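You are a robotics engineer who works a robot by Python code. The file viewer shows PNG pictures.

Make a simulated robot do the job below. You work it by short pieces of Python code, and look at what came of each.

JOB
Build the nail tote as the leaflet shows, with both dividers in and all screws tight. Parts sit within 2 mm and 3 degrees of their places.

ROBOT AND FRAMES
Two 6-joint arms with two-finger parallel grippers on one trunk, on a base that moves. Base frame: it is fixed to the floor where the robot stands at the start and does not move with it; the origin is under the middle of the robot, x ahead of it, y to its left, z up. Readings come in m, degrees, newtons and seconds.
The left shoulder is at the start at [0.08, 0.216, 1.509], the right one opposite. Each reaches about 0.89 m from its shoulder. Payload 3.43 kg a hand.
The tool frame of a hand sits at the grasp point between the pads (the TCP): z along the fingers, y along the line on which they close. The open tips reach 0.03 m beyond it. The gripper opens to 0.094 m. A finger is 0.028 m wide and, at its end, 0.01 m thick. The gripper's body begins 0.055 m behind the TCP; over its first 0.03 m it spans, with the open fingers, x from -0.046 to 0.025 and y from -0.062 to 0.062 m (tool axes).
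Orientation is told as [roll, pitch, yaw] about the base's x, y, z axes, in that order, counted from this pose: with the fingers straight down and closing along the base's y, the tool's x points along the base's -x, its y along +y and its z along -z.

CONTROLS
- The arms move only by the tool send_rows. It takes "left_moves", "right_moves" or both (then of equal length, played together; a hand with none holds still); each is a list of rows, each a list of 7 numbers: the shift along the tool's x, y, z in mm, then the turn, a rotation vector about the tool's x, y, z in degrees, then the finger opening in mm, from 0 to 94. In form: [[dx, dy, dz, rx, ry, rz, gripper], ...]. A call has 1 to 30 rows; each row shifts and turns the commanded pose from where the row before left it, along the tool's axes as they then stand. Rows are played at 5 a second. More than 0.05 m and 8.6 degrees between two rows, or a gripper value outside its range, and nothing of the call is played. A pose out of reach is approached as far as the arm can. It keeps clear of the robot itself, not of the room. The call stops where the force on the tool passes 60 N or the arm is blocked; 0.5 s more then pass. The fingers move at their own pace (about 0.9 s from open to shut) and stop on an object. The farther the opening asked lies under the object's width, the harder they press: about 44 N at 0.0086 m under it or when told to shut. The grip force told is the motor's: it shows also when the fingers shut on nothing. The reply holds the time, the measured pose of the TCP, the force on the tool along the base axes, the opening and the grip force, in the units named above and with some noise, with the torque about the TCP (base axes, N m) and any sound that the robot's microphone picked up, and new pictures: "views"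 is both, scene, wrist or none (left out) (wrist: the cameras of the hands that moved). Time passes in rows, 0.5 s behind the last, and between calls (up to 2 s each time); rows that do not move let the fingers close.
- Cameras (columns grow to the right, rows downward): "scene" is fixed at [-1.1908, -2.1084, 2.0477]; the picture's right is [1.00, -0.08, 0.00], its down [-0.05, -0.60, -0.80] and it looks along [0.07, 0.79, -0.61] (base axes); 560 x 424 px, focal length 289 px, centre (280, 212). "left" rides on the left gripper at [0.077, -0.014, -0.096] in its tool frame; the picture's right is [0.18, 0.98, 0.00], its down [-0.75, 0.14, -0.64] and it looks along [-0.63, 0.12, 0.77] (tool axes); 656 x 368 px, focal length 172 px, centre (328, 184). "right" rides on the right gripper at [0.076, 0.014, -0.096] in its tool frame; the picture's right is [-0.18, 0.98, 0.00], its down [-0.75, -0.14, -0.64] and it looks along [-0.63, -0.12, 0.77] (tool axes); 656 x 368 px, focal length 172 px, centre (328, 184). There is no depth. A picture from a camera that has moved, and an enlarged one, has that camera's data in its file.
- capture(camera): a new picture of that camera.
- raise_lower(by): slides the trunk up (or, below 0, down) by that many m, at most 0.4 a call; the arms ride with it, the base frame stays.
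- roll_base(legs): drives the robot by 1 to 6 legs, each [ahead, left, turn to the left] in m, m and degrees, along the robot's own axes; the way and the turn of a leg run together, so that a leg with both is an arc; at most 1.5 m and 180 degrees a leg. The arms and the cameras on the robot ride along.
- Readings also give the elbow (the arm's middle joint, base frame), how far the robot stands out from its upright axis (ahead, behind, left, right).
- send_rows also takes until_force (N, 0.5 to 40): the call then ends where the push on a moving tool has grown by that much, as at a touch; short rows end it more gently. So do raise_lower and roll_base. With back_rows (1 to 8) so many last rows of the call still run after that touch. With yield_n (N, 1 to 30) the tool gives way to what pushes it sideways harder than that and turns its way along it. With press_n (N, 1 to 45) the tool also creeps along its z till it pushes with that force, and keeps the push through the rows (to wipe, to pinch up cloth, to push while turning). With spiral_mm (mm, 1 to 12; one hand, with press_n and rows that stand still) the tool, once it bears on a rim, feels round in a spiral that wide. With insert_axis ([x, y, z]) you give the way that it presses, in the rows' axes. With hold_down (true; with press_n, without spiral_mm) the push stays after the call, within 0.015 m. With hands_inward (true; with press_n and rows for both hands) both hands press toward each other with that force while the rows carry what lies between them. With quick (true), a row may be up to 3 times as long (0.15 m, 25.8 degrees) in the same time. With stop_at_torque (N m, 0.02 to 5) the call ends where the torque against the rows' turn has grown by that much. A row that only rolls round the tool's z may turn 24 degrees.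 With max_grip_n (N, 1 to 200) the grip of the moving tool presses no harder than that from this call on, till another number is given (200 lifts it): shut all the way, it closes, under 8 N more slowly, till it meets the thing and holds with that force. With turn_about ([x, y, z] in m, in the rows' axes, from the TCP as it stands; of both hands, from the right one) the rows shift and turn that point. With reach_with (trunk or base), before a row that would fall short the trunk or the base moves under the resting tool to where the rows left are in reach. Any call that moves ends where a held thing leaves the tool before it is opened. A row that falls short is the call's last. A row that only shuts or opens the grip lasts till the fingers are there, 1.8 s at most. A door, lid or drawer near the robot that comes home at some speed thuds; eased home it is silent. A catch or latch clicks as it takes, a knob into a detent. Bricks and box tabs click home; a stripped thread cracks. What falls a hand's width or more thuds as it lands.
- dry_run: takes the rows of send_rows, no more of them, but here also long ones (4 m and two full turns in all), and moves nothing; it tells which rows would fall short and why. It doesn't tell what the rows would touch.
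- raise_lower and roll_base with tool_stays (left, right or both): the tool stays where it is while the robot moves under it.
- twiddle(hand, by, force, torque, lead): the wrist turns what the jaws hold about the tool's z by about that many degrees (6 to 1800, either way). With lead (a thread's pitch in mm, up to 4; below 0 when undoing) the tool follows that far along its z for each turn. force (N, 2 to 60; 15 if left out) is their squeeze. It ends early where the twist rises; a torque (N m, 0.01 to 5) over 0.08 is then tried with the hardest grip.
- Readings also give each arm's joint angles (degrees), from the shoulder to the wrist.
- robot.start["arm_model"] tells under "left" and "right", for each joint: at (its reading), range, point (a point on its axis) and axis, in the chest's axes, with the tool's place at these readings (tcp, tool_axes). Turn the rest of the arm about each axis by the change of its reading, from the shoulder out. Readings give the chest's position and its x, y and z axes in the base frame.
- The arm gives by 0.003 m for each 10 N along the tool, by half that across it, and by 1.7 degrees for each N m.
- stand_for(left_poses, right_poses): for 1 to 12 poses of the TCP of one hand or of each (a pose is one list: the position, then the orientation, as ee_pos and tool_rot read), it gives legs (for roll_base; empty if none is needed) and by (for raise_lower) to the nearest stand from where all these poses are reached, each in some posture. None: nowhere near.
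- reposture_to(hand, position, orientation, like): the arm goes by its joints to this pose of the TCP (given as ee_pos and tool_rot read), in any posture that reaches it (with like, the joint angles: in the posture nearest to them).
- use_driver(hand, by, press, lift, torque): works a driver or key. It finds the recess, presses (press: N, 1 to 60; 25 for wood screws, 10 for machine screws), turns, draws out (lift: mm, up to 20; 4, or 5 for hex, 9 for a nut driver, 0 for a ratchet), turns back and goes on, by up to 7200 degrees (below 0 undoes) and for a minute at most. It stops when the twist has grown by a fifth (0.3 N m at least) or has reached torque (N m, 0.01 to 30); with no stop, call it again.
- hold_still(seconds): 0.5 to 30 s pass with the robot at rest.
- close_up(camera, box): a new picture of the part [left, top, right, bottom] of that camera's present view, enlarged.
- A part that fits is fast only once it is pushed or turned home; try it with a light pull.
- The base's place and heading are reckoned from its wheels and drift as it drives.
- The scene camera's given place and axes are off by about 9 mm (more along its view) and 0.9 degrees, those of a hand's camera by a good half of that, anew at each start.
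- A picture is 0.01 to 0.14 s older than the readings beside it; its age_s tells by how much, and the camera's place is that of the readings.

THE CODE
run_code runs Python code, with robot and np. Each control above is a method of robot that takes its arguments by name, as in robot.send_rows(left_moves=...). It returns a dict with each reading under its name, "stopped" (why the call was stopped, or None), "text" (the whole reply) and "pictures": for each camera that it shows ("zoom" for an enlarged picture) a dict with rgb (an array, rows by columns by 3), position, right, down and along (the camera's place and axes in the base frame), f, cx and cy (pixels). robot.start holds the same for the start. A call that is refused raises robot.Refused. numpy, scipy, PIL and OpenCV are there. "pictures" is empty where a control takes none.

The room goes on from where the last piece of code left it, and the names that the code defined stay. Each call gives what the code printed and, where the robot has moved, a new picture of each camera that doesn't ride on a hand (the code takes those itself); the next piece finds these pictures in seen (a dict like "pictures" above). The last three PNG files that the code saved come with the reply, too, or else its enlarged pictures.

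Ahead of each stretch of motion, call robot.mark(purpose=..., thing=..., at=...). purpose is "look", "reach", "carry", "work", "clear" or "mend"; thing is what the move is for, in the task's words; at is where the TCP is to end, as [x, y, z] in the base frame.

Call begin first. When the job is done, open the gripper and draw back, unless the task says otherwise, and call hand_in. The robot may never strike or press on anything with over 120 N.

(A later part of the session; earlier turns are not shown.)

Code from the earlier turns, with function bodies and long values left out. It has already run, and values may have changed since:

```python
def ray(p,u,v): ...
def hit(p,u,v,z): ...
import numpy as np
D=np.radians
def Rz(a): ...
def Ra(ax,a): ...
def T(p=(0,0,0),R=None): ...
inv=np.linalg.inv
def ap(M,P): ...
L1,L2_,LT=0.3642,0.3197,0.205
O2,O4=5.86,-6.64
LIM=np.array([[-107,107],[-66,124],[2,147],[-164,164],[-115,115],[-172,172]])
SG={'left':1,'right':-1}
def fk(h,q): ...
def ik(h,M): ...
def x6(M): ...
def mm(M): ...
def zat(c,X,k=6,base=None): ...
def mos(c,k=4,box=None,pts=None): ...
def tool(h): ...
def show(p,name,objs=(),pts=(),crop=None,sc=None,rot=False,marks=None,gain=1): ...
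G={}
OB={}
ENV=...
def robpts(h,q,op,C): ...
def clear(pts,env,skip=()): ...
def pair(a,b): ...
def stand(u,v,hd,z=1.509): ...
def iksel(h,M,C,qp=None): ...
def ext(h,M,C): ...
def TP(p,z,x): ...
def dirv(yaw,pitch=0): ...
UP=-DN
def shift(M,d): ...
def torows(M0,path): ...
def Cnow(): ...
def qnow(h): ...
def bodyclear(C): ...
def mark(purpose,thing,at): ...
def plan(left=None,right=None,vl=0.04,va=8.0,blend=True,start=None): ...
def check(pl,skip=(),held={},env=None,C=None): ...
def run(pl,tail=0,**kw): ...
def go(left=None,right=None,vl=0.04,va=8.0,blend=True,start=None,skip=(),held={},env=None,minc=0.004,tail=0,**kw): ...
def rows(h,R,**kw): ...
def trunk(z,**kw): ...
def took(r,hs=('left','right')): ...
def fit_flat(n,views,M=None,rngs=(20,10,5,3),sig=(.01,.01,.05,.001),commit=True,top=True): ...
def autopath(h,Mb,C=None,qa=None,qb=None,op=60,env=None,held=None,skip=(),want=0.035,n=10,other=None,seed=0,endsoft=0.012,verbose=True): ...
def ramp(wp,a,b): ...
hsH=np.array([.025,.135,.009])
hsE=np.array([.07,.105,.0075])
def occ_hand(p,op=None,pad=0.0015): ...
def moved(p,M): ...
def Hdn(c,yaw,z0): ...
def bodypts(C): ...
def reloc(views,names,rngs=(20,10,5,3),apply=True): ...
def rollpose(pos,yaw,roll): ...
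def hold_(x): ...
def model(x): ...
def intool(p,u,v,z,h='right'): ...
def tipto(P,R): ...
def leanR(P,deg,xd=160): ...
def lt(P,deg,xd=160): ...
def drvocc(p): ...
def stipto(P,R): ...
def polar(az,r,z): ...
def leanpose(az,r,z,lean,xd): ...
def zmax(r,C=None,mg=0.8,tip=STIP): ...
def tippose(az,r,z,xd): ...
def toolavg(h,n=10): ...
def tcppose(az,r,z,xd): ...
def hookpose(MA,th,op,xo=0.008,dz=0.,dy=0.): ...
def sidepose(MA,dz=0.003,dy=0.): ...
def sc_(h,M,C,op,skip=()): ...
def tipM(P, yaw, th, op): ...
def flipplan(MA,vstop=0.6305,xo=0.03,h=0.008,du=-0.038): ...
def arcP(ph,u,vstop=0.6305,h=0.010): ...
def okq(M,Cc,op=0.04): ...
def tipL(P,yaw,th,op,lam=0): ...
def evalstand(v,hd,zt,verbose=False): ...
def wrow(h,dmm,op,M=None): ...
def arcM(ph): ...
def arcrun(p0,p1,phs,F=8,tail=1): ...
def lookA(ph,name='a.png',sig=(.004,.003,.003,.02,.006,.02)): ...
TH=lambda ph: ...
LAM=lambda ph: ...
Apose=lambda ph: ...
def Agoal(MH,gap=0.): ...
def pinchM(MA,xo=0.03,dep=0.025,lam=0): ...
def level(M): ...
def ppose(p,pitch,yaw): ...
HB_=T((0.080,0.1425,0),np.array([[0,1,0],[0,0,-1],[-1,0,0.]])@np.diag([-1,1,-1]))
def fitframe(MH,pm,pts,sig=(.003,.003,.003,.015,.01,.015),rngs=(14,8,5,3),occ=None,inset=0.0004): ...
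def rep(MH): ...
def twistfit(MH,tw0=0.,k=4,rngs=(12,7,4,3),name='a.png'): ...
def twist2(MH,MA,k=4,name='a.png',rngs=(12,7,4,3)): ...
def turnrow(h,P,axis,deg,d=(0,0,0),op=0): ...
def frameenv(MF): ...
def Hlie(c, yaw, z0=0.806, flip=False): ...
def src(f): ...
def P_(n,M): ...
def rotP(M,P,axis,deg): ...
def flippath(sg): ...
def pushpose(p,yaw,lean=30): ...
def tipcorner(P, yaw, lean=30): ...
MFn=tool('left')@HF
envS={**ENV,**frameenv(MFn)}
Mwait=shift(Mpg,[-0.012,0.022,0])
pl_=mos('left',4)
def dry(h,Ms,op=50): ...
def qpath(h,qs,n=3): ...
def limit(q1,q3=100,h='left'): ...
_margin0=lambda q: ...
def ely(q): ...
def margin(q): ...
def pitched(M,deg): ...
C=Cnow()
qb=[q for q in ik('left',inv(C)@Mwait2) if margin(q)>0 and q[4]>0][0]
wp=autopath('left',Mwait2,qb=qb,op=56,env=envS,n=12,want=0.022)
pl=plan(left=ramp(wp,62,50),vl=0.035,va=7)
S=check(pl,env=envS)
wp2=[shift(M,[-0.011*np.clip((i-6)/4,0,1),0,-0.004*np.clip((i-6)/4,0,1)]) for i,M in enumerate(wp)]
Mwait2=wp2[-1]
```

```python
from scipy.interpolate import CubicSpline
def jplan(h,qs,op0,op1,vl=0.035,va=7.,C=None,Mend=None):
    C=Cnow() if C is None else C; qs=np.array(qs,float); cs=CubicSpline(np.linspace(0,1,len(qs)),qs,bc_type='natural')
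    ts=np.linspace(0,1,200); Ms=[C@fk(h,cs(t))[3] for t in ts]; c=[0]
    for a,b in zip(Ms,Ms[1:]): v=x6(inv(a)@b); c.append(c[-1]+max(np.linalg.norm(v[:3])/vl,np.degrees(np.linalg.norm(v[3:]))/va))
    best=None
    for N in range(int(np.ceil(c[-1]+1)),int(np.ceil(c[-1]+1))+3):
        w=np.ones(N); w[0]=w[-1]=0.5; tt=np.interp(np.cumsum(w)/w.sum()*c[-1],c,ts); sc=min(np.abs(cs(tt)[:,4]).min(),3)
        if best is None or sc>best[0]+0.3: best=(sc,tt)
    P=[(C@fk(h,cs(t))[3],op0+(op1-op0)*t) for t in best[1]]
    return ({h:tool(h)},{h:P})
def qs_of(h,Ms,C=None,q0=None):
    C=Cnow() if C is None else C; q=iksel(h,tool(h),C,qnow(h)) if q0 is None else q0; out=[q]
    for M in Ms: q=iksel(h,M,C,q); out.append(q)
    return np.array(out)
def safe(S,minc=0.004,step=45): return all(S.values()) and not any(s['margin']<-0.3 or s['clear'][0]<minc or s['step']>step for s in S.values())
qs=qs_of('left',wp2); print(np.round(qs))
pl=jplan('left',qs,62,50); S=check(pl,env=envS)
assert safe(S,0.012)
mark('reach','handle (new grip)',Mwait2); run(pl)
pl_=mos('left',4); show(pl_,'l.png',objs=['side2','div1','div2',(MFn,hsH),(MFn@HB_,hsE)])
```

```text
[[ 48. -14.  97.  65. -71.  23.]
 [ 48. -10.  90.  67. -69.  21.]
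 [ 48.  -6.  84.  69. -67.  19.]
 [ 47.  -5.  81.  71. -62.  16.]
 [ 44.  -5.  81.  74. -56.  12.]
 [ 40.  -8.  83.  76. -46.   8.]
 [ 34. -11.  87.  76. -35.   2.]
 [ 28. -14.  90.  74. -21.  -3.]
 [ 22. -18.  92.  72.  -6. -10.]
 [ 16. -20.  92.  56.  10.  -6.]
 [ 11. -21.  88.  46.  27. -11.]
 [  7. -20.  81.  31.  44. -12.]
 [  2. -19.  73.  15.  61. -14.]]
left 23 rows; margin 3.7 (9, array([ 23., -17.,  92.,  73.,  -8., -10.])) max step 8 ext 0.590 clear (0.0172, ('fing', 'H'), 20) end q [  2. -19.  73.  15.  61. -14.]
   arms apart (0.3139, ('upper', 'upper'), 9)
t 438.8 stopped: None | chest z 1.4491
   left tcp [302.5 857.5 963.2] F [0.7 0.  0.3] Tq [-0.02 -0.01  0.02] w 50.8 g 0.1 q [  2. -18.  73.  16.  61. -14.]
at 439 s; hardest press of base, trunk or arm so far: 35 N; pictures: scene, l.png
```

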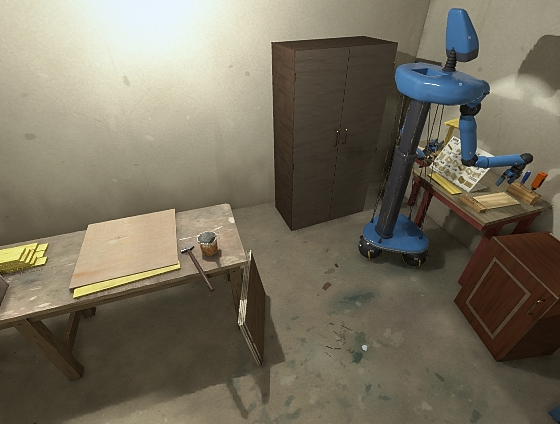

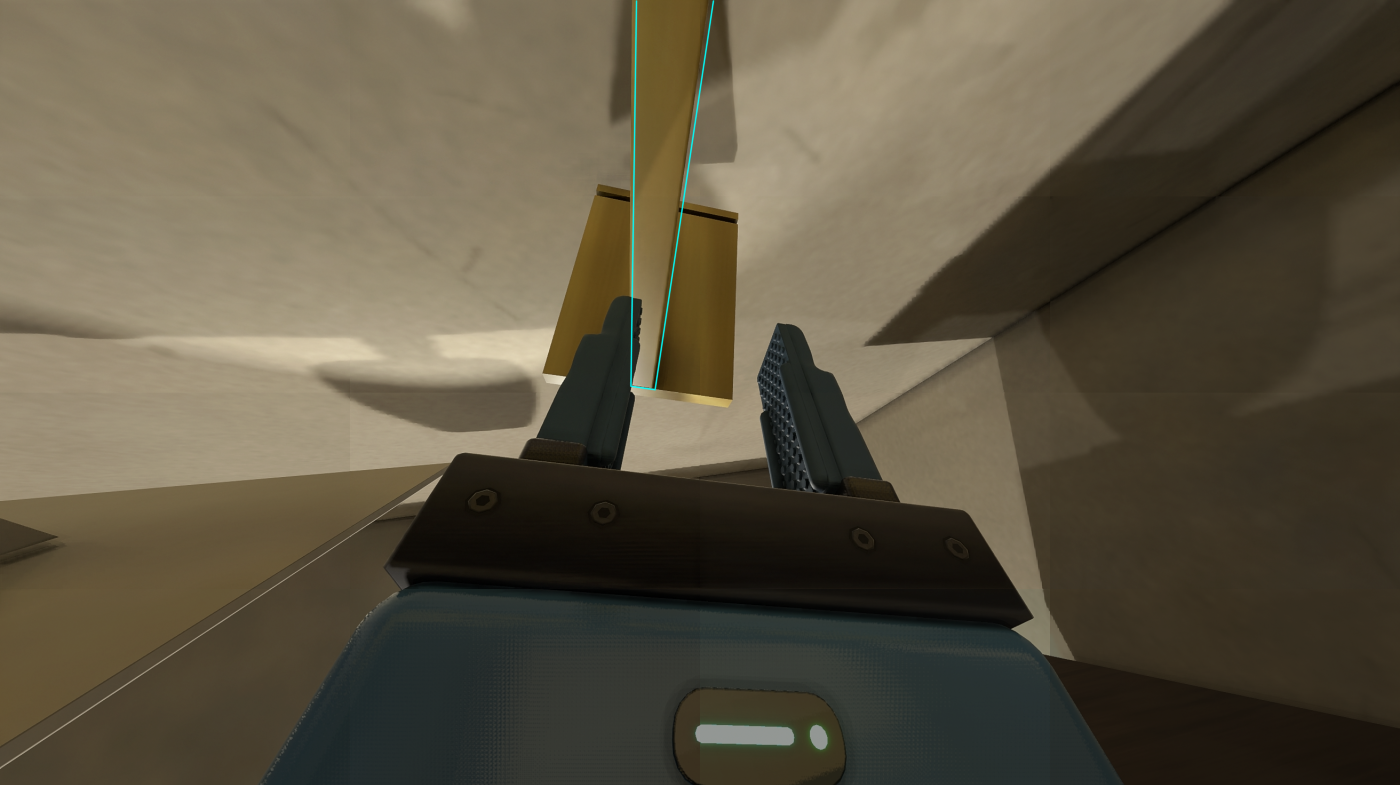

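```python
def drive2(u,v,hd,stay='both',held={},env=None,skip=(),minc=0.010,dry=False,n=13,C=None,verbose=True,**kw):
    C=Cnow() if C is None else C; h0=np.degrees(np.arctan2(C[1,0],C[0,0])); th=D(hd-h0)
    d=Rz(h0).T@np.array([u-C[0,3],v-C[1,3],0])
    V=lambda a:np.eye(2) if abs(a)<1e-6 else np.array([[np.sin(a),-(1-np.cos(a))],[1-np.cos(a),np.sin(a)]])/a
    w=np.linalg.solve(V(th),d[:2]); worst=(9,); mg=(999,); q={h:qnow(h) for h in SG}; M={h:tool(h) for h in SG}; ex=0; apart=(9,)
    for t in np.linspace(0,1,n):
        Ct=T(C[:3,3]+Rz(h0)@np.r_[V(th*t)@w*t,0],Rz(h0+np.degrees(th)*t)); cs=[bodyclear(Ct)]; pp=[]
        for h in SG:
            st=stay in(h,'both')
            if st:
                q[h]=iksel(h,M[h],Ct,q[h]); ex=max(ex,ext(h,M[h],Ct))
                if q[h] is None: raise RuntimeError(h+' out of reach at %.2f'%t)
                if margin(q[h])<mg[0]: mg=(round(margin(q[h]),1),h,round(t,2),np.round(q[h]))
            pts=robpts(h,q[h],G['r'][h+'_grip_width'],Ct)
            if h in held: pts['held']=(ap(M[h] if st else Ct@inv(C)@M[h],held[h]),0.)
            cs.append(clear(pts,env or ENV,skip)+(h,)); pp.append(pts)
        a=pair(*pp); apart=a if a[0]<apart[0] else apart
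        for c in cs:
            if c[0]<worst[0]: worst=c+(round(t,2),)
    print('drive leg',np.round(w,3),round(np.degrees(th),1),'worst',worst,'margin',mg,'ext %.3f'%ex,'apart',apart,{h:np.round(q[h]) for h in SG})
    if dry: return
    if worst[0]<minc or mg[0]<0 or ex>0.676 or apart[0]<0.01: raise RuntimeError('drive not safe')
    if stay: kw['tool_stays']=stay
    r=took(robot.roll_base(legs=[[float(w[0]),float(w[1]),float(np.degrees(th))]],**kw)); print('   base now',mm(Cnow())); return r
mark('reach','bottom panel',tool('right'))
drive2(-0.126,0.30,0,'both',env=envS)
pr_=mos('right',4); pr_['occ']=occ_hand(pr_); show(pr_,'r.png',objs=['bottom','holder','rack','side1']); pl_=mos('left',4); show(pl_,'l.png',objs=[(MFn,hsH),(Agoal(MFn),hsE)])
```

```text
drive leg [ 0.01  -0.303] 2.9 worst (0.0188, ('cam', 'b2'), 'left', np.float64(0.0)) margin (3.2, 'right', np.float64(0.08), array([  28.,   11.,   95.,   13., -112.,   68.])) ext 0.663 apart (0.3132, ('upper', 'upper')) {'left': array([ 60.,  12.,  41., -43.,  75.,  37.]), 'right': array([  -9.,    0.,  108.,   14., -105.,  109.])}
t 445.3 stopped: None | chest z 1.4475
   left tcp [301.7 858.8 963.2] F [0.5 0.3 0.3] Tq [ 0.04 -0.01 -0.01] w 50.8 g 0.1 q [ 60.  12.  41. -43.  75.  36.]
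   right tcp [305.8 193.2 953.4] F [ 0.1 -0.7 -0.3] Tq [-0.02  0.   -0.02] w 89.0 g 0.1 q [ -10.    0.  108.   14. -105.  109.]
   base now [-125.11  300.83 1447.5    -0.01   -0.02    0.15]
at 445 s; hardest press of base, trunk or arm so far: 35 N; pictures: scene, r.png, l.png
```

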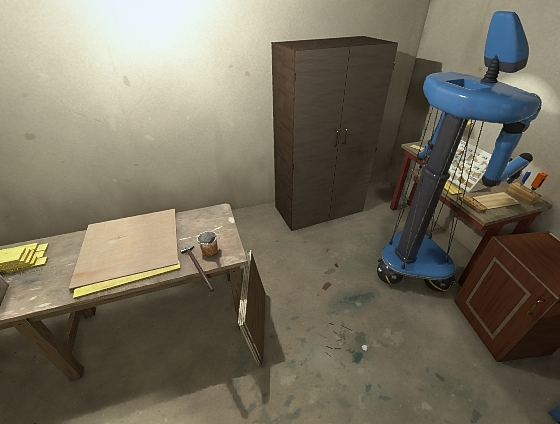

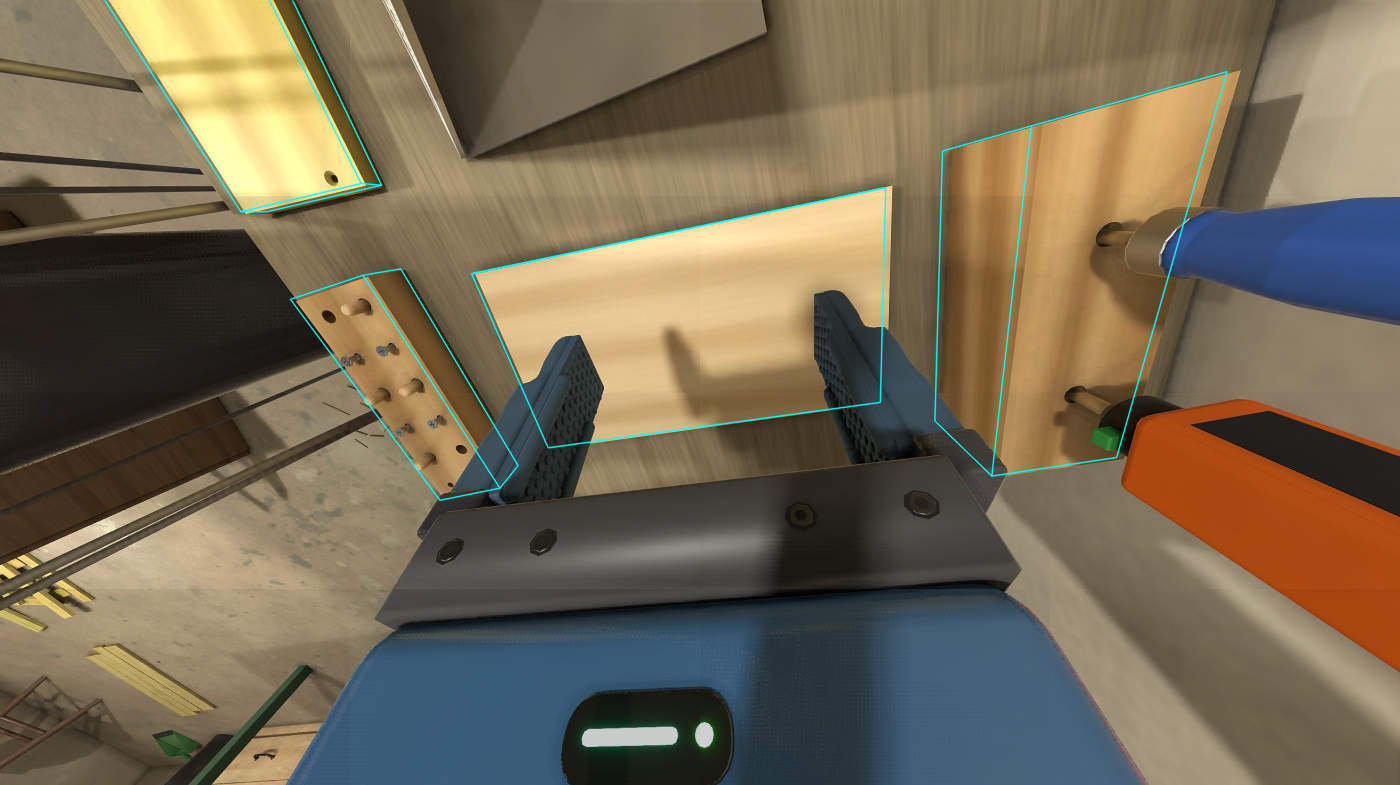

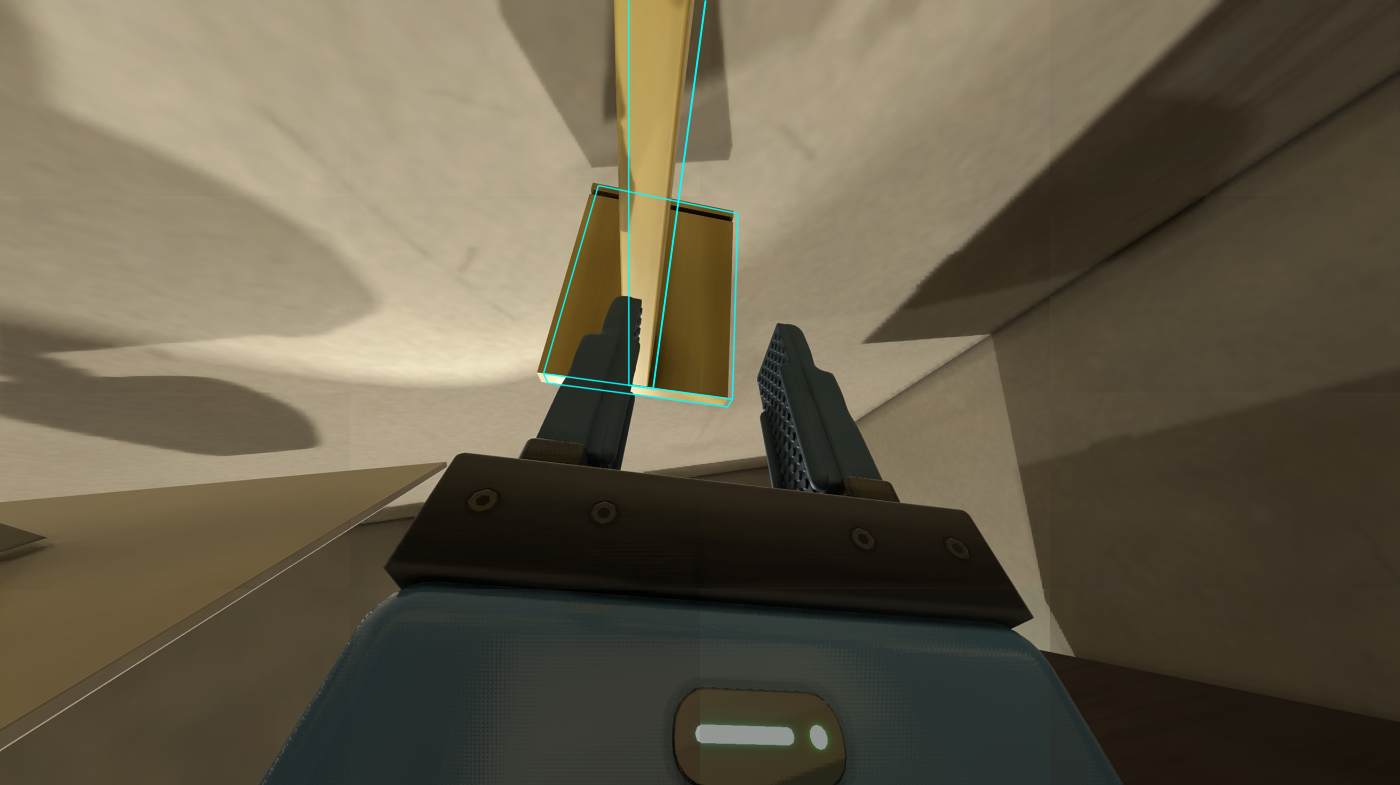

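```python
reloc([pr_],['bottom','holder','rack','side1'])
mark('reach','bottom panel',shift(tool('right'),[0,0,-0.0925]))
trunk(1.355,tool_stays='left')
pr_=mos('right',4); pr_['occ']=occ_hand(pr_); Mb=fit_flat('bottom',[pr_],commit=False); show(pr_,'r.png',objs=[(Mb,OB['bottom'][1]),'holder','rack','side1','bench1'])
```

```text
fit n 259 median px 0.54 inliers 0.78
reloc [-2.03  1.92 -0.18] sd [0.71 0.71 0.09]
t 447.4 stopped: None | chest z 1.3565
   left tcp [302.9 861.2 962.9] F [ 0.3  0.1 -0.4] Tq [0.02 0.01 0.01] w 50.8 g 0.0 q [ 60.   1.  75. -50.  59.  54.]
   right tcp [303.7 194.2 860.7] F [-0.5 -0.1 -0.4] Tq [-0.01 -0.04 -0.02] w 89.0 g 0.1 q [ -10.    0.  108.   14. -105.  109.]
fit n 65 median px 0.06 inliers 1.00
bottom [281.94 169.68 803.9    0.     0.    -4.77] moved [0.86 0.86 0.03 0.96] sd [0.02 0.02 0.01 0.03]
at 447 s; hardest press of base, trunk or arm so far: 35 N; pictures: scene, r.png
```

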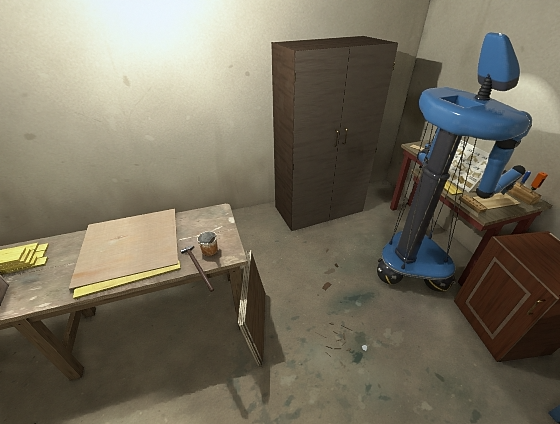

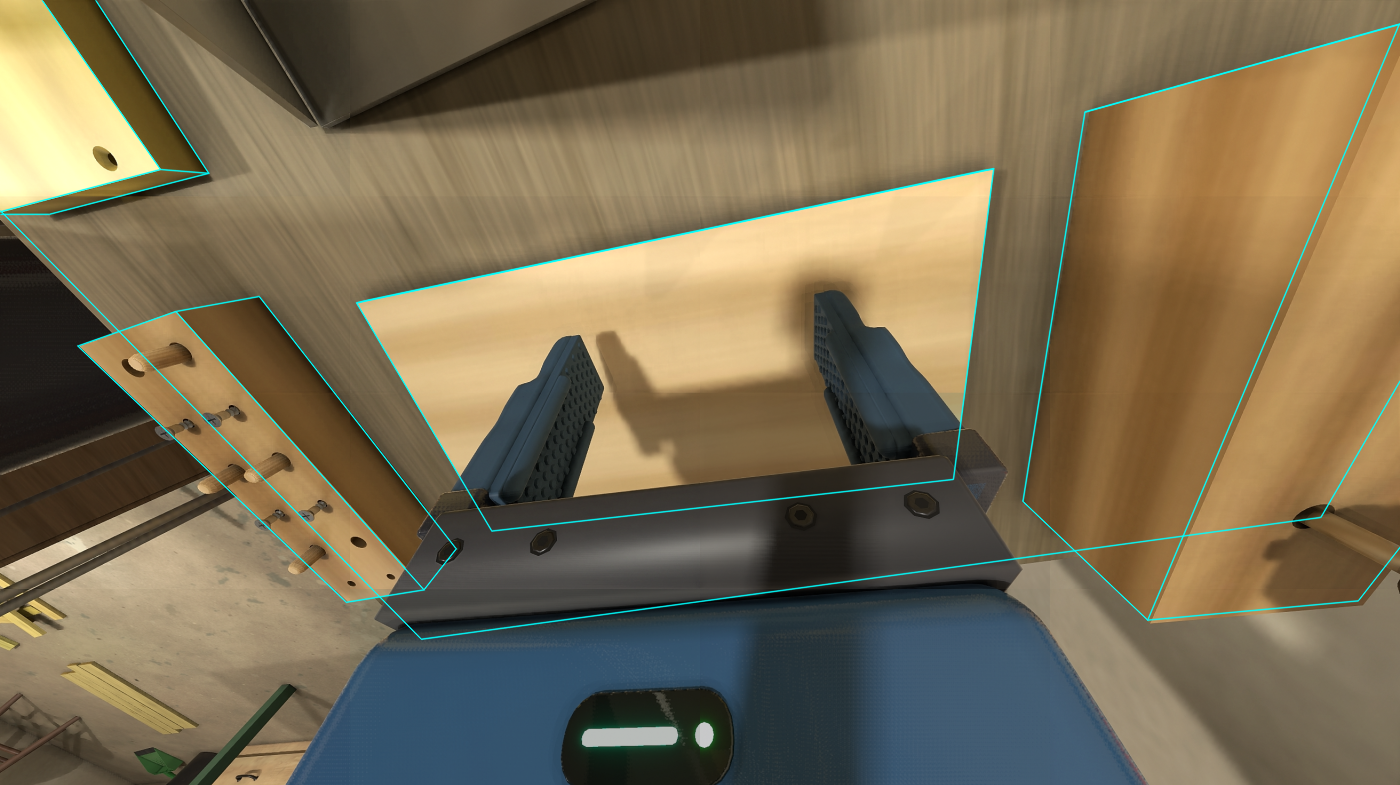

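```python
hsB=np.array([0.1395,0.0745,0.003])
def flatM(c,yaw,z=0.803): return T((c[0],c[1],z),Rz(yaw))
def pushat(c,yaw,gap=0.,z=0.8012): 
    n=dirv(90+yaw); P=np.r_[c,z]+n*(0.0745+0.0026+gap); return tipcorner(P,yaw)
c0=Mb[:2,3]; c1=np.array([0.278,0.0255])
w1=[pushat(c0,-4.8,0.004,0.822),pushat(c0,-4.8,0.010,0.812),pushat(c0,-4.8,0.008)]
mark('reach','bottom panel',w1[-1])
go(right=w1,vl=0.025,va=6,skip=(('fing','b1'),))
pz=mos('right',4); show(pz,'r.png',objs=[(Mb,OB['bottom'][1])],crop=(900,300,1900,900),sc=1.4)
M=tool('right'); print([np.round(ap(M,[-0.014,s*0.05,0.03]),4) for s in(1,-1)])
```

```text
right 5 rows; margin 11.8 (0, array([ -10.,   -1.,  108.,   16., -103.,  109.])) max step 5 ext 0.479 clear (0.0294, ('cam', 'leaf'), 3) end q [-11.  -4. 104.  29. -91. 108.]
   arms apart (0.3152, ('upper', 'upper'), 0)
t 448.7 stopped: None | chest z 1.3565
   right tcp [288.3 253.6 833.6] F [-0.5 -0.2 -0.7] Tq [ 0.01 -0.    0.01] w 89.0 g 0.1 q [-11.  -4. 104.  29. -91. 108.]
[array([0.3383, 0.2524, 0.8006]), array([0.2387, 0.2605, 0.8007])]
at 449 s; hardest press of base, trunk or arm so far: 35 N; pictures: scene, r.png
```

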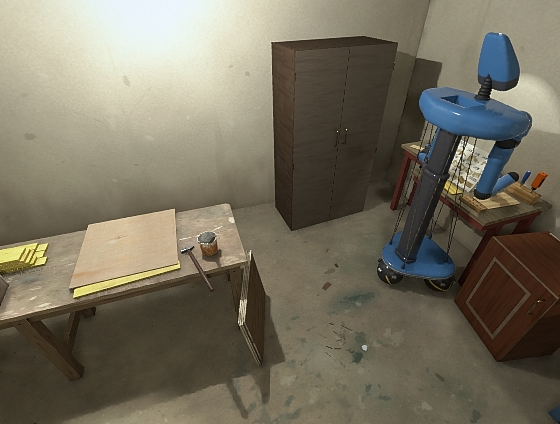

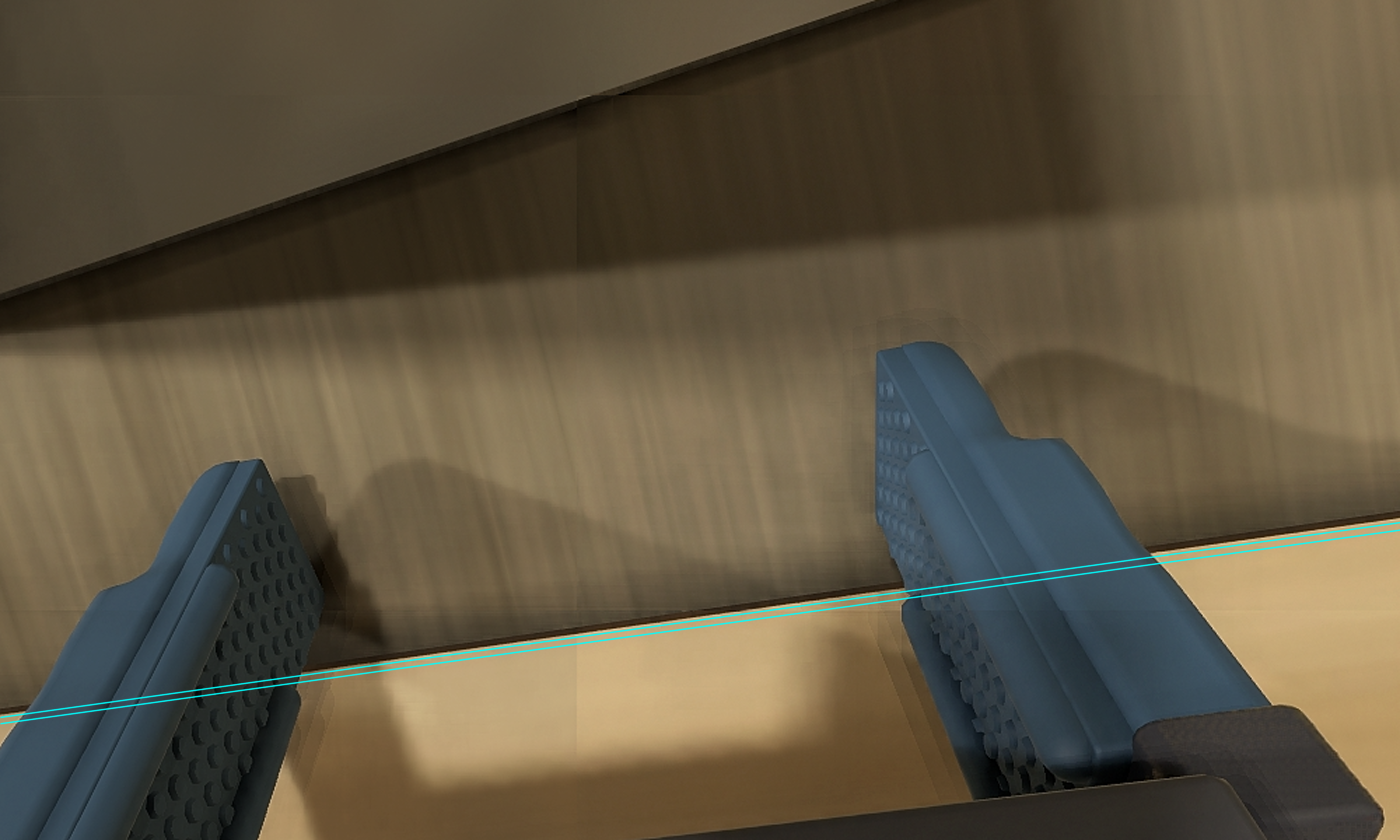

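```python
M=tool('right'); Mref=pushat(c0,-4.8,0.008); dz=M[2,3]-Mref[2,3]
c1=np.array([0.276,0.0355])
w2=[shift(pushat(c0,-4.8,-0.002),[0,0,dz])]+[shift(pushat(c0+(c1-c0)*t,-4.8-3.7*t),[0,0,dz]) for t in(0.5,1)]
pl=plan(right=w2,vl=0.013,va=6); S=check(pl,skip=(('fing','b1'),)); assert safe(S)
mark('work','bottom panel',w2[-1]); run(pl)
pr_=mos('right',4); pr_['occ']=occ_hand(pr_); show(pr_,'r.png',objs=[(flatM(c1,-8.5),hsB),'holder','rack','bench1'])
```

```text
right 13 rows; margin 13.5 (12, array([  14.,   -4.,  104.,   31., -101.,   90.])) max step 2 ext 0.478 clear (0.0343, ('cam', 'leaf'), 0) end q [  14.   -4.  104.   31. -101.   90.]
   arms apart (0.3152, ('upper', 'upper'), 0)
t 451.7 stopped: None | chest z 1.3566
   right tcp [286.2 105.5 833.6] F [-0.4  0.6  0.8] Tq [ 0.03  0.   -0.02] w 89.0 g 0.2 q [  15.   -4.  104.   31. -102.   90.]
at 452 s; hardest press of base, trunk or arm so far: 35 N; pictures: scene, r.png
```

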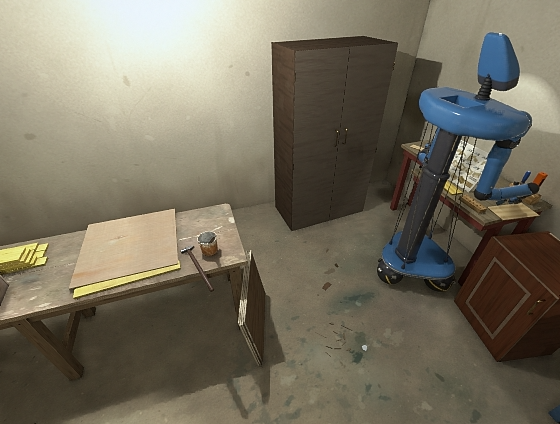

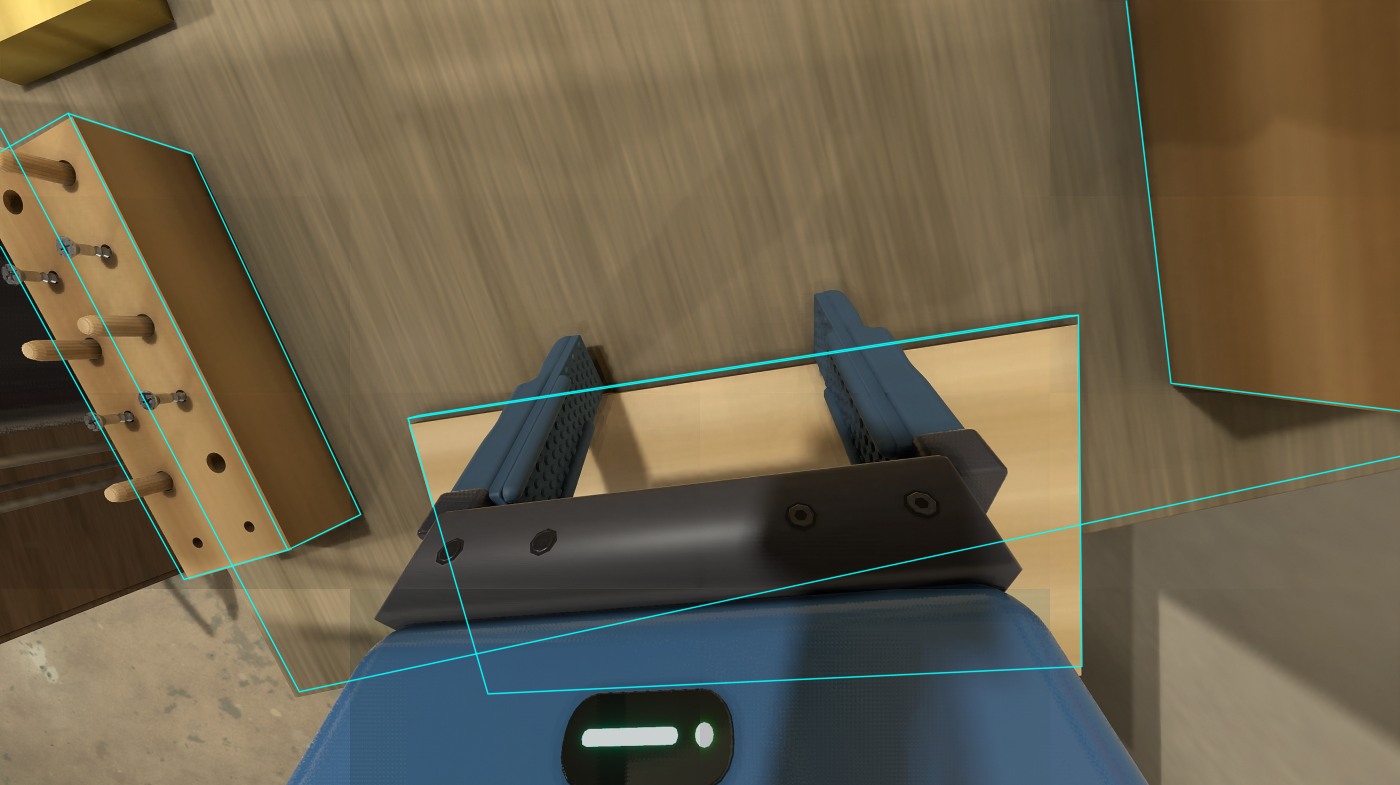

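```python
OB['bottom']=(flatM(c1-[0,0.002],-8.5),hsB); Mb=fit_flat('bottom',[pr_])
k=pr_['rgb'].shape[1]/1400
print('bench edge',[np.round(hit(pr_,u*k,v*k,0.8005),4) for u,v in((1085,533),(1399,467),(300,696))])
# rail ends
for (u,v) in((236,565),(912,450)): 
    uu,vv=900+u/1.4,300+v/1.4; Mt=pz['WO']@pz['toolO']; d=Mt[:3,:3].T@ray(pz,uu,vv); c=ap(inv(Mt),pz['position']); print('rail end',np.round((c+d*(0.014-c[0])/d[0])*1000,1))
def pinchB(Mb,az,d=-0.009,along=0.008):
    P=ap(Mb,[along,-0.0745+d,0]); z=dirv(az); return TP(P,z,dirv(az-90))
C=Cnow(); envP={**ENV,'bot':(Mb,hsB)}
for az in(46,50,54):
    Mp=pinchB(Mb,az); Mpre=shift(Mp,[0.004,-0.04,0])
    for M in(Mp,Mpre): print(az,np.round(M[:3,3],4),[(np.round(q),round(margin(q),1),clear(robpts('right',q,0.026,C),envP)) for q in ik('right',inv(C)@M) if margin(q)>0 and q[4]<0],round(ext('right',M,C),3))
```

```text
fit n 51 median px 0.15 inliers 0.92
bottom [275.08  32.56 803.35   0.     0.    -8.55] moved [-0.92 -0.94 -0.05  0.35] sd [0.03 0.03 0.02 0.04]
bench edge [array([ 0.4176, -0.0022,  0.8005]), array([ 0.5245, -0.0022,  0.8005]), array([ 0.0038, -0.0007,  0.8005])]
rail end [ 14.  -41.4   1.7]
rail end [14.  43.5  3.4]
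46 [ 0.2706 -0.0512  0.8033] [(array([  59.,    8.,   50.,   82., -102.,  147.]), 12.6, (0.01, ('fing', 'bot')))] 0.647
46 [ 0.2746 -0.0912  0.8033] [(array([  61.,   16.,   38.,   80., -104.,  143.]), 11.0, (0.0184, ('fing', 'bot')))] 0.667
50 [ 0.2706 -0.0512  0.8033] [(array([  58.,   11.,   46.,   80., -105.,  146.]), 10.0, (0.01, ('fing', 'bot')))] 0.654
50 [ 0.2746 -0.0912  0.8033] [(array([  61.,   20.,   31.,   77., -106.,  140.]), 9.0, (0.0181, ('fing', 'bot')))] 0.675
54 [ 0.2706 -0.0512  0.8033] [(array([  57.,   14.,   42.,   78., -107.,  144.]), 7.7, (0.01, ('fing', 'bot')))] 0.662
54 [ 0.2746 -0.0912  0.8033] [(array([  60.,   26.,   20.,   73., -107.,  134.]), 7.9, (0.0179, ('fing', 'bot')))] 0.682
at 452 s; hardest press of base, trunk or arm so far: 35 N; pictures: none, as the robot has not moved
```

```python
Mp=pinchB(Mb,48,-0.012); Mpre=shift(Mp,[0.002,-0.030,0])
M=tool('right'); Mu=shift(M,[0,0.003,0.014]); qa=iksel('right',Mu,C,qnow('right')); qb=[q for q in ik('right',inv(C)@Mpre) if margin(q)>0 and q[4]<0][0]
wp=autopath('right',Mpre,qa=qa,qb=qb,op=50,env=envP,n=12,want=0.025,endsoft=0.008)
pl=plan(right=[(Mu,89)]+ramp(wp,89,28),vl=0.035,va=7.5); S=check(pl,env=envP)
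for q,(M_,op) in zip(S['right']['qs'],pl[1]['right']): print(np.round(q),round(op),np.round(M_[:3,3],3),clear(robpts('right',q,(op+8)/1000,C),envP))
print(robot.dry_run(right_moves=torows(pl[0]['right'],pl[1]['right']))['text'])
```

```text
autopath cost 0.591 [ 6.  7.  8.  1. -5. -1. -4.  4. -3.  1. -2.  2.] ends 0.010 0.024
right 19 rows; margin 5.2 (5, array([  33.,   12.,   87.,   50., -110.,  110.])) max step 5 ext 0.667 clear (0.006, ('fing', 'bot'), 0) end q [  61.   16.   38.   79. -105.  143.]
   arms apart (0.3152, ('upper', 'upper'), 0)
[  15.   -3.  105.   31. -103.   91.] 89 [0.291 0.105 0.845] (0.006, ('fing', 'bot'))
[  18.    1.  102.   36. -106.   96.] 84 [0.311 0.094 0.859] (0.0163, ('fing', 'bot'))
[  21.    5.   97.   40. -108.  100.] 80 [0.331 0.076 0.87 ] (0.0245, ('fing', 'bot'))
[  25.    8.   93.   44. -109.  104.] 75 [0.345 0.053 0.88 ] (0.0317, ('fing', 'bot'))
[  29.   10.   90.   47. -110.  107.] 71 [0.352 0.028 0.886] (0.0361, ('fing', 'bot'))
[  33.   12.   87.   50. -110.  110.] 67 [0.352 0.002 0.887] (0.0362, ('fing', 'bot'))
[  38.   12.   84.   53. -110.  113.] 63 [ 0.346 -0.023  0.885] (0.033, ('fing', 'bot'))
[  42.   12.   81.   55. -109.  115.] 60 [ 0.338 -0.044  0.88 ] (0.027, ('fing', 'bot'))
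[  46.   12.   79.   57. -109.  117.] 57 [ 0.327 -0.063  0.873] (0.023, ('fing', 'bot'))
[  49.   12.   76.   59. -108.  119.] 53 [ 0.316 -0.077  0.864] (0.0266, ('fing', 'bot'))
[  52.   12.   72.   61. -107.  122.] 50 [ 0.305 -0.088  0.854] (0.0314, ('fing', 'bot'))
[  55.   12.   69.   63. -107.  124.] 47 [ 0.295 -0.094  0.844] (0.0353, ('fing', 'bot'))
[  57.   12.   65.   66. -106.  127.] 44 [ 0.287 -0.098  0.835] (0.0345, ('fing', 'bot'))
[  59.   12.   60.   68. -106.  130.] 41 [ 0.282 -0.098  0.827] (0.0307, ('fing', 'bot'))
[  60.   13.   56.   70. -106.  133.] 38 [ 0.278 -0.097  0.82 ] (0.0271, ('fing', 'bot'))
[  60.   14.   51.   73. -105.  135.] 35 [ 0.275 -0.094  0.814] (0.0239, ('fing', 'bot'))
[  61.   14.   46.   75. -105.  138.] 32 [ 0.274 -0.09   0.809] (0.0211, ('fing', 'bot'))
[  61.   15.   41.   78. -105.  141.] 29 [ 0.273 -0.086  0.805] (0.0186, ('fing', 'bot'))
[  61.   16.   38.   79. -105.  143.] 28 [ 0.272 -0.084  0.803] (0.0173, ('fing', 'bot'))
every row is in reach
at 452 s; hardest press of base, trunk or arm so far: 35 N; pictures: scene
```

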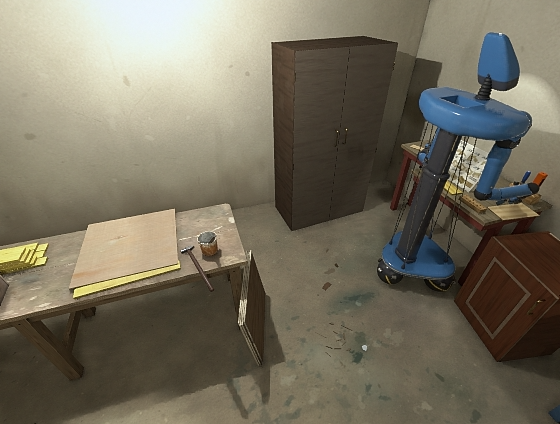

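```python
P=pl[1]['right']; M=tool('right')
mark('reach','bottom panel',Mp)
run(({'right':M},{'right':[(shift(M,[0,0.002,0.006]),89)]+P[:15]}))
pr_=mos('right',4); pr_['occ']=occ_hand(pr_); show(pr_,'r.png',objs=[(Mb,hsB),'holder','rack','bench1',ENV['cab']])
z=zat('scene',np.array([0.2,-0.12,0.78]),4); show(z,'s.png',objs=[ENV['cab'],'bench1'])
```

```text
t 455.4 stopped: None | chest z 1.3565
   right tcp [279.6 -95.2 819.8] F [ 0.3 -0.1 -0.6] Tq [ 0.04 -0.01 -0.01] w 38.1 g 0.1 q [  59.   12.   57.   70. -105.  133.]
at 455 s; hardest press of base, trunk or arm so far: 35 N; pictures: scene, r.png, s.png
```

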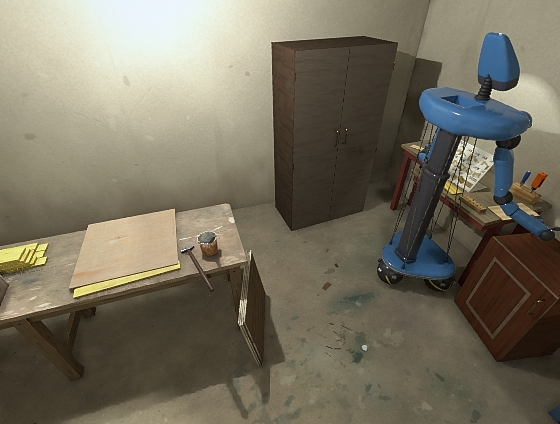

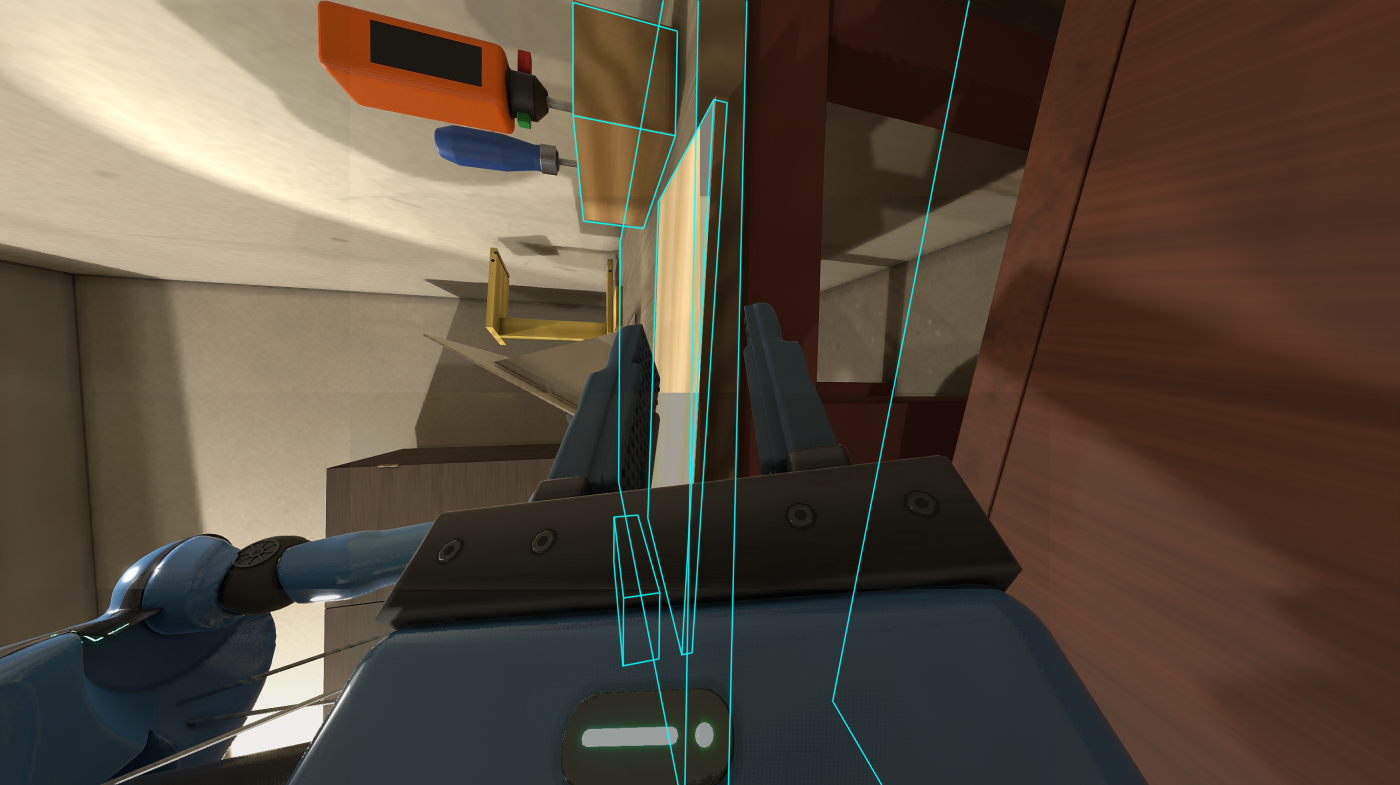

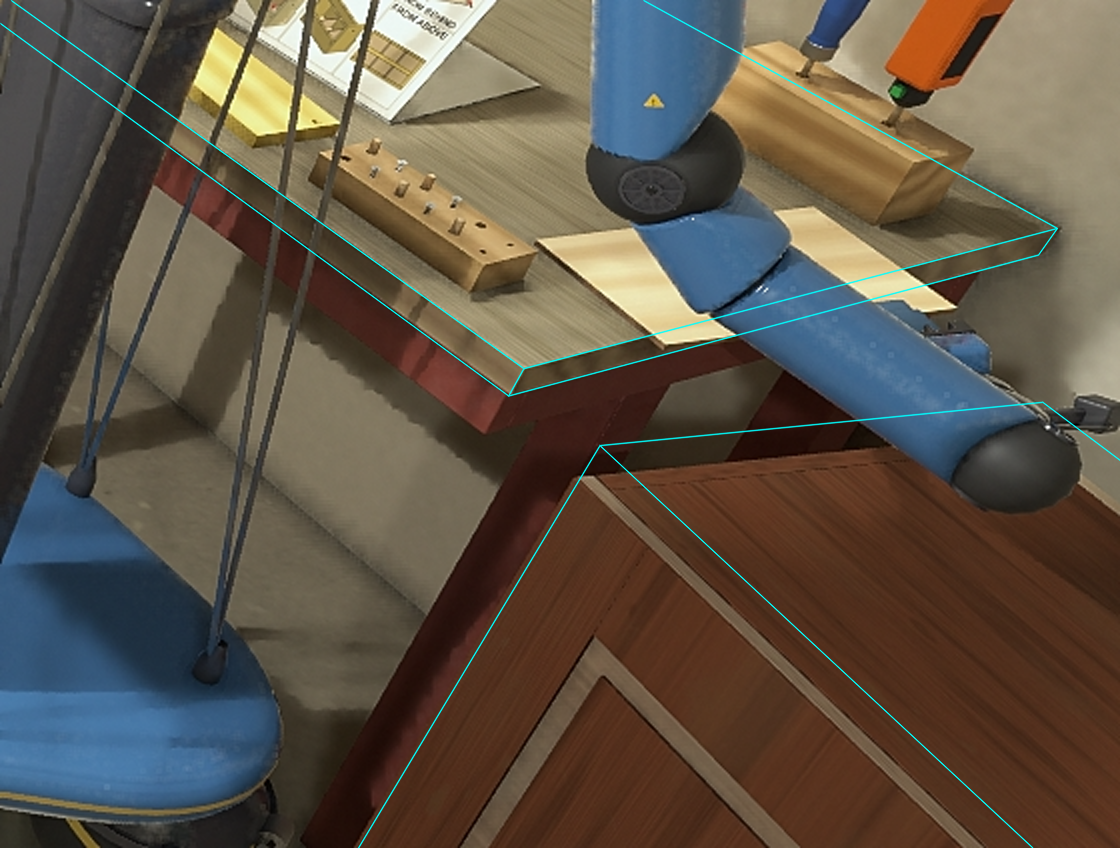

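```python
Mb2=fit_flat('bottom',[pr_],commit=False,top=False,rngs=(8,5,3),sig=(.002,.002,.005,.002))
Mp=pinchB(Mb2,48,-0.012); Mpre=shift(Mp,[0.002,-0.028,0])
go(right=[(shift(Mpre,[0,-0.003,0.002]),26),(shift(Mp,[0,-0.02,0]),24),(Mp,24)],vl=0.02,va=6,env=envP,skip=(('fing','b1'),),minc=0.002)
pr_=mos('right',4); pr_['occ']=occ_hand(pr_); Mb3=fit_flat('bottom',[pr_],M=Mb2,commit=False,top=False,rngs=(8,5,3),sig=(.002,.002,.005,.002))
show(pr_,'r.png',objs=[(Mb3,hsB)],crop=(900,100,1800,1000),sc=1)
Mt=pr_['WO']@pr_['toolO']; e=ap(inv(Mt)@Mb3,[[-0.1,-0.0745,0],[0.1,-0.0745,0]]); print('edge in tool',[np.round((e[0]+(e[1]-e[0])*(x-e[0,0])/(e[1,0]-e[0,0]))*1000,1) for x in(-0.014,0.014)], (inv(Mt)@Mb3)[:3,2])
```

```text
fit n 65 median px 0.15 inliers 1.00
bottom [277.64  33.44 802.     0.     0.    -8.36] moved [ 2.56  0.88  0.19 -1.34] sd [0.34 0.45 0.08 0.14]
right 7 rows; margin 9.8 (1, array([  60.,   14.,   51.,   73., -105.,  137.])) max step 4 ext 0.664 clear (0.0077, ('fing', 'bot'), 5) end q [  58.   10.   47.   81. -103.  146.]
   arms apart (0.3152, ('upper', 'upper'), 0)
t 457.3 stopped: None | chest z 1.3565
   right tcp [270.4 -54.3 802.4] F [ 1.1 -0.2 -0.6] Tq [ 0.01  0.01 -0.01] w 24.0 g 0.0 q [  58.   10.   48.   81. -104.  146.]
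fit n 52 median px 0.24 inliers 0.87
bottom [280.39  35.38 802.65   0.     0.    -8.52] moved [ 2.75  1.94 -0.16  0.64] sd [0.78 0.66 0.17 0.09]
edge in tool [array([-14. ,  -0.3,   9.5]), array([14. , -0. , 28.1])] [ 0.0058 -1.      0.0047]
at 457 s; hardest press of base, trunk or arm so far: 35 N; pictures: scene, r.png
```

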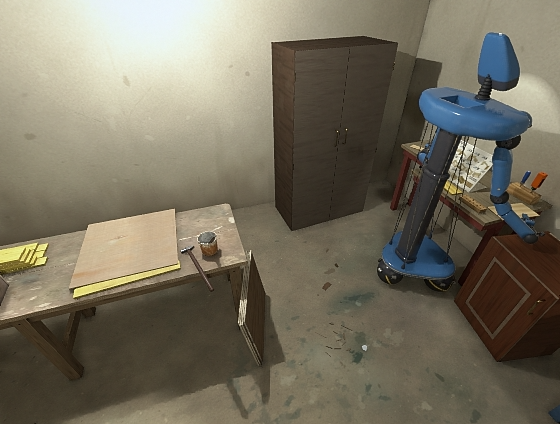

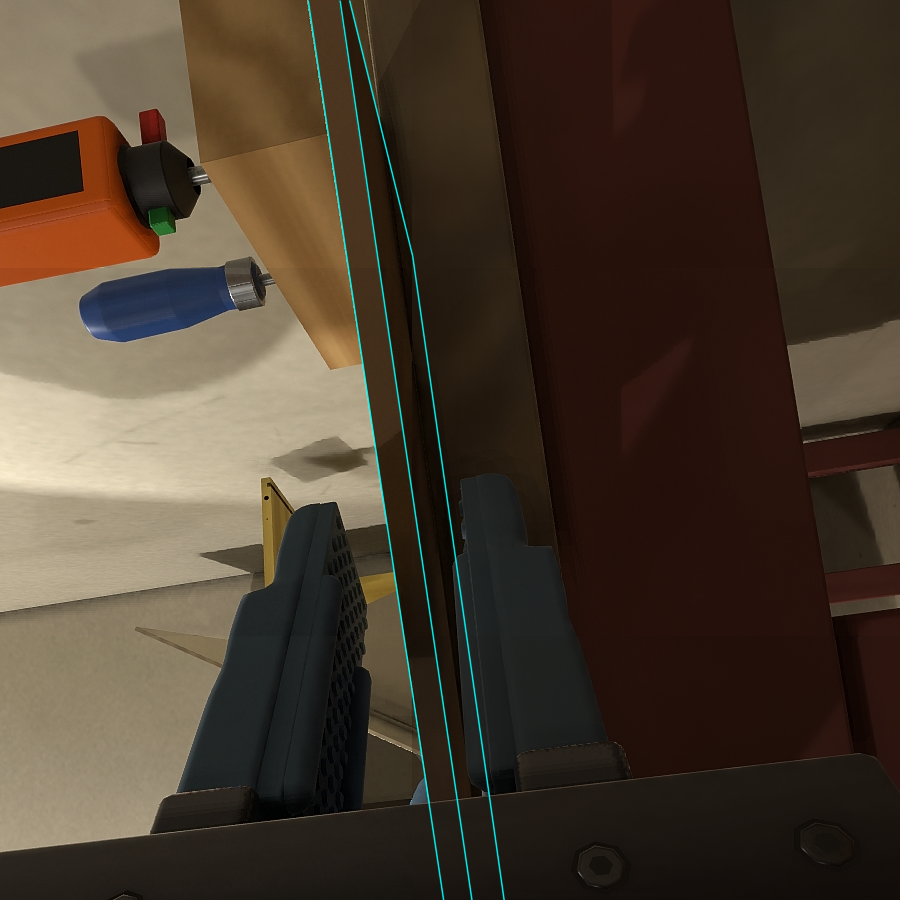

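```python
rows('right',[[0,0,2,0,0,0,14],[0,0,0,0,0,0,0]])
Mt=tool('right'); HB=inv(Mt)@Mb; print(mm(HB))
pz=mos('right',4); show(pz,'r.png',objs=[(Mb,hsB)],crop=(900,100,1800,1000),sc=1)
```

```text
t 458.2 stopped: None | chest z 1.3565
   right tcp [272.9 -52.8 803.7] F [-0.  -0.6  0.1] Tq [-0.01  0.08  0.03] w 5.7 g 44.3 q [  58.    9.   48.   81. -103.  146.]
[-55.76   0.06  64.7   87.28 -26.26  26.51]
at 458 s; hardest press of base, trunk or arm so far: 35 N; pictures: scene, r.png
```

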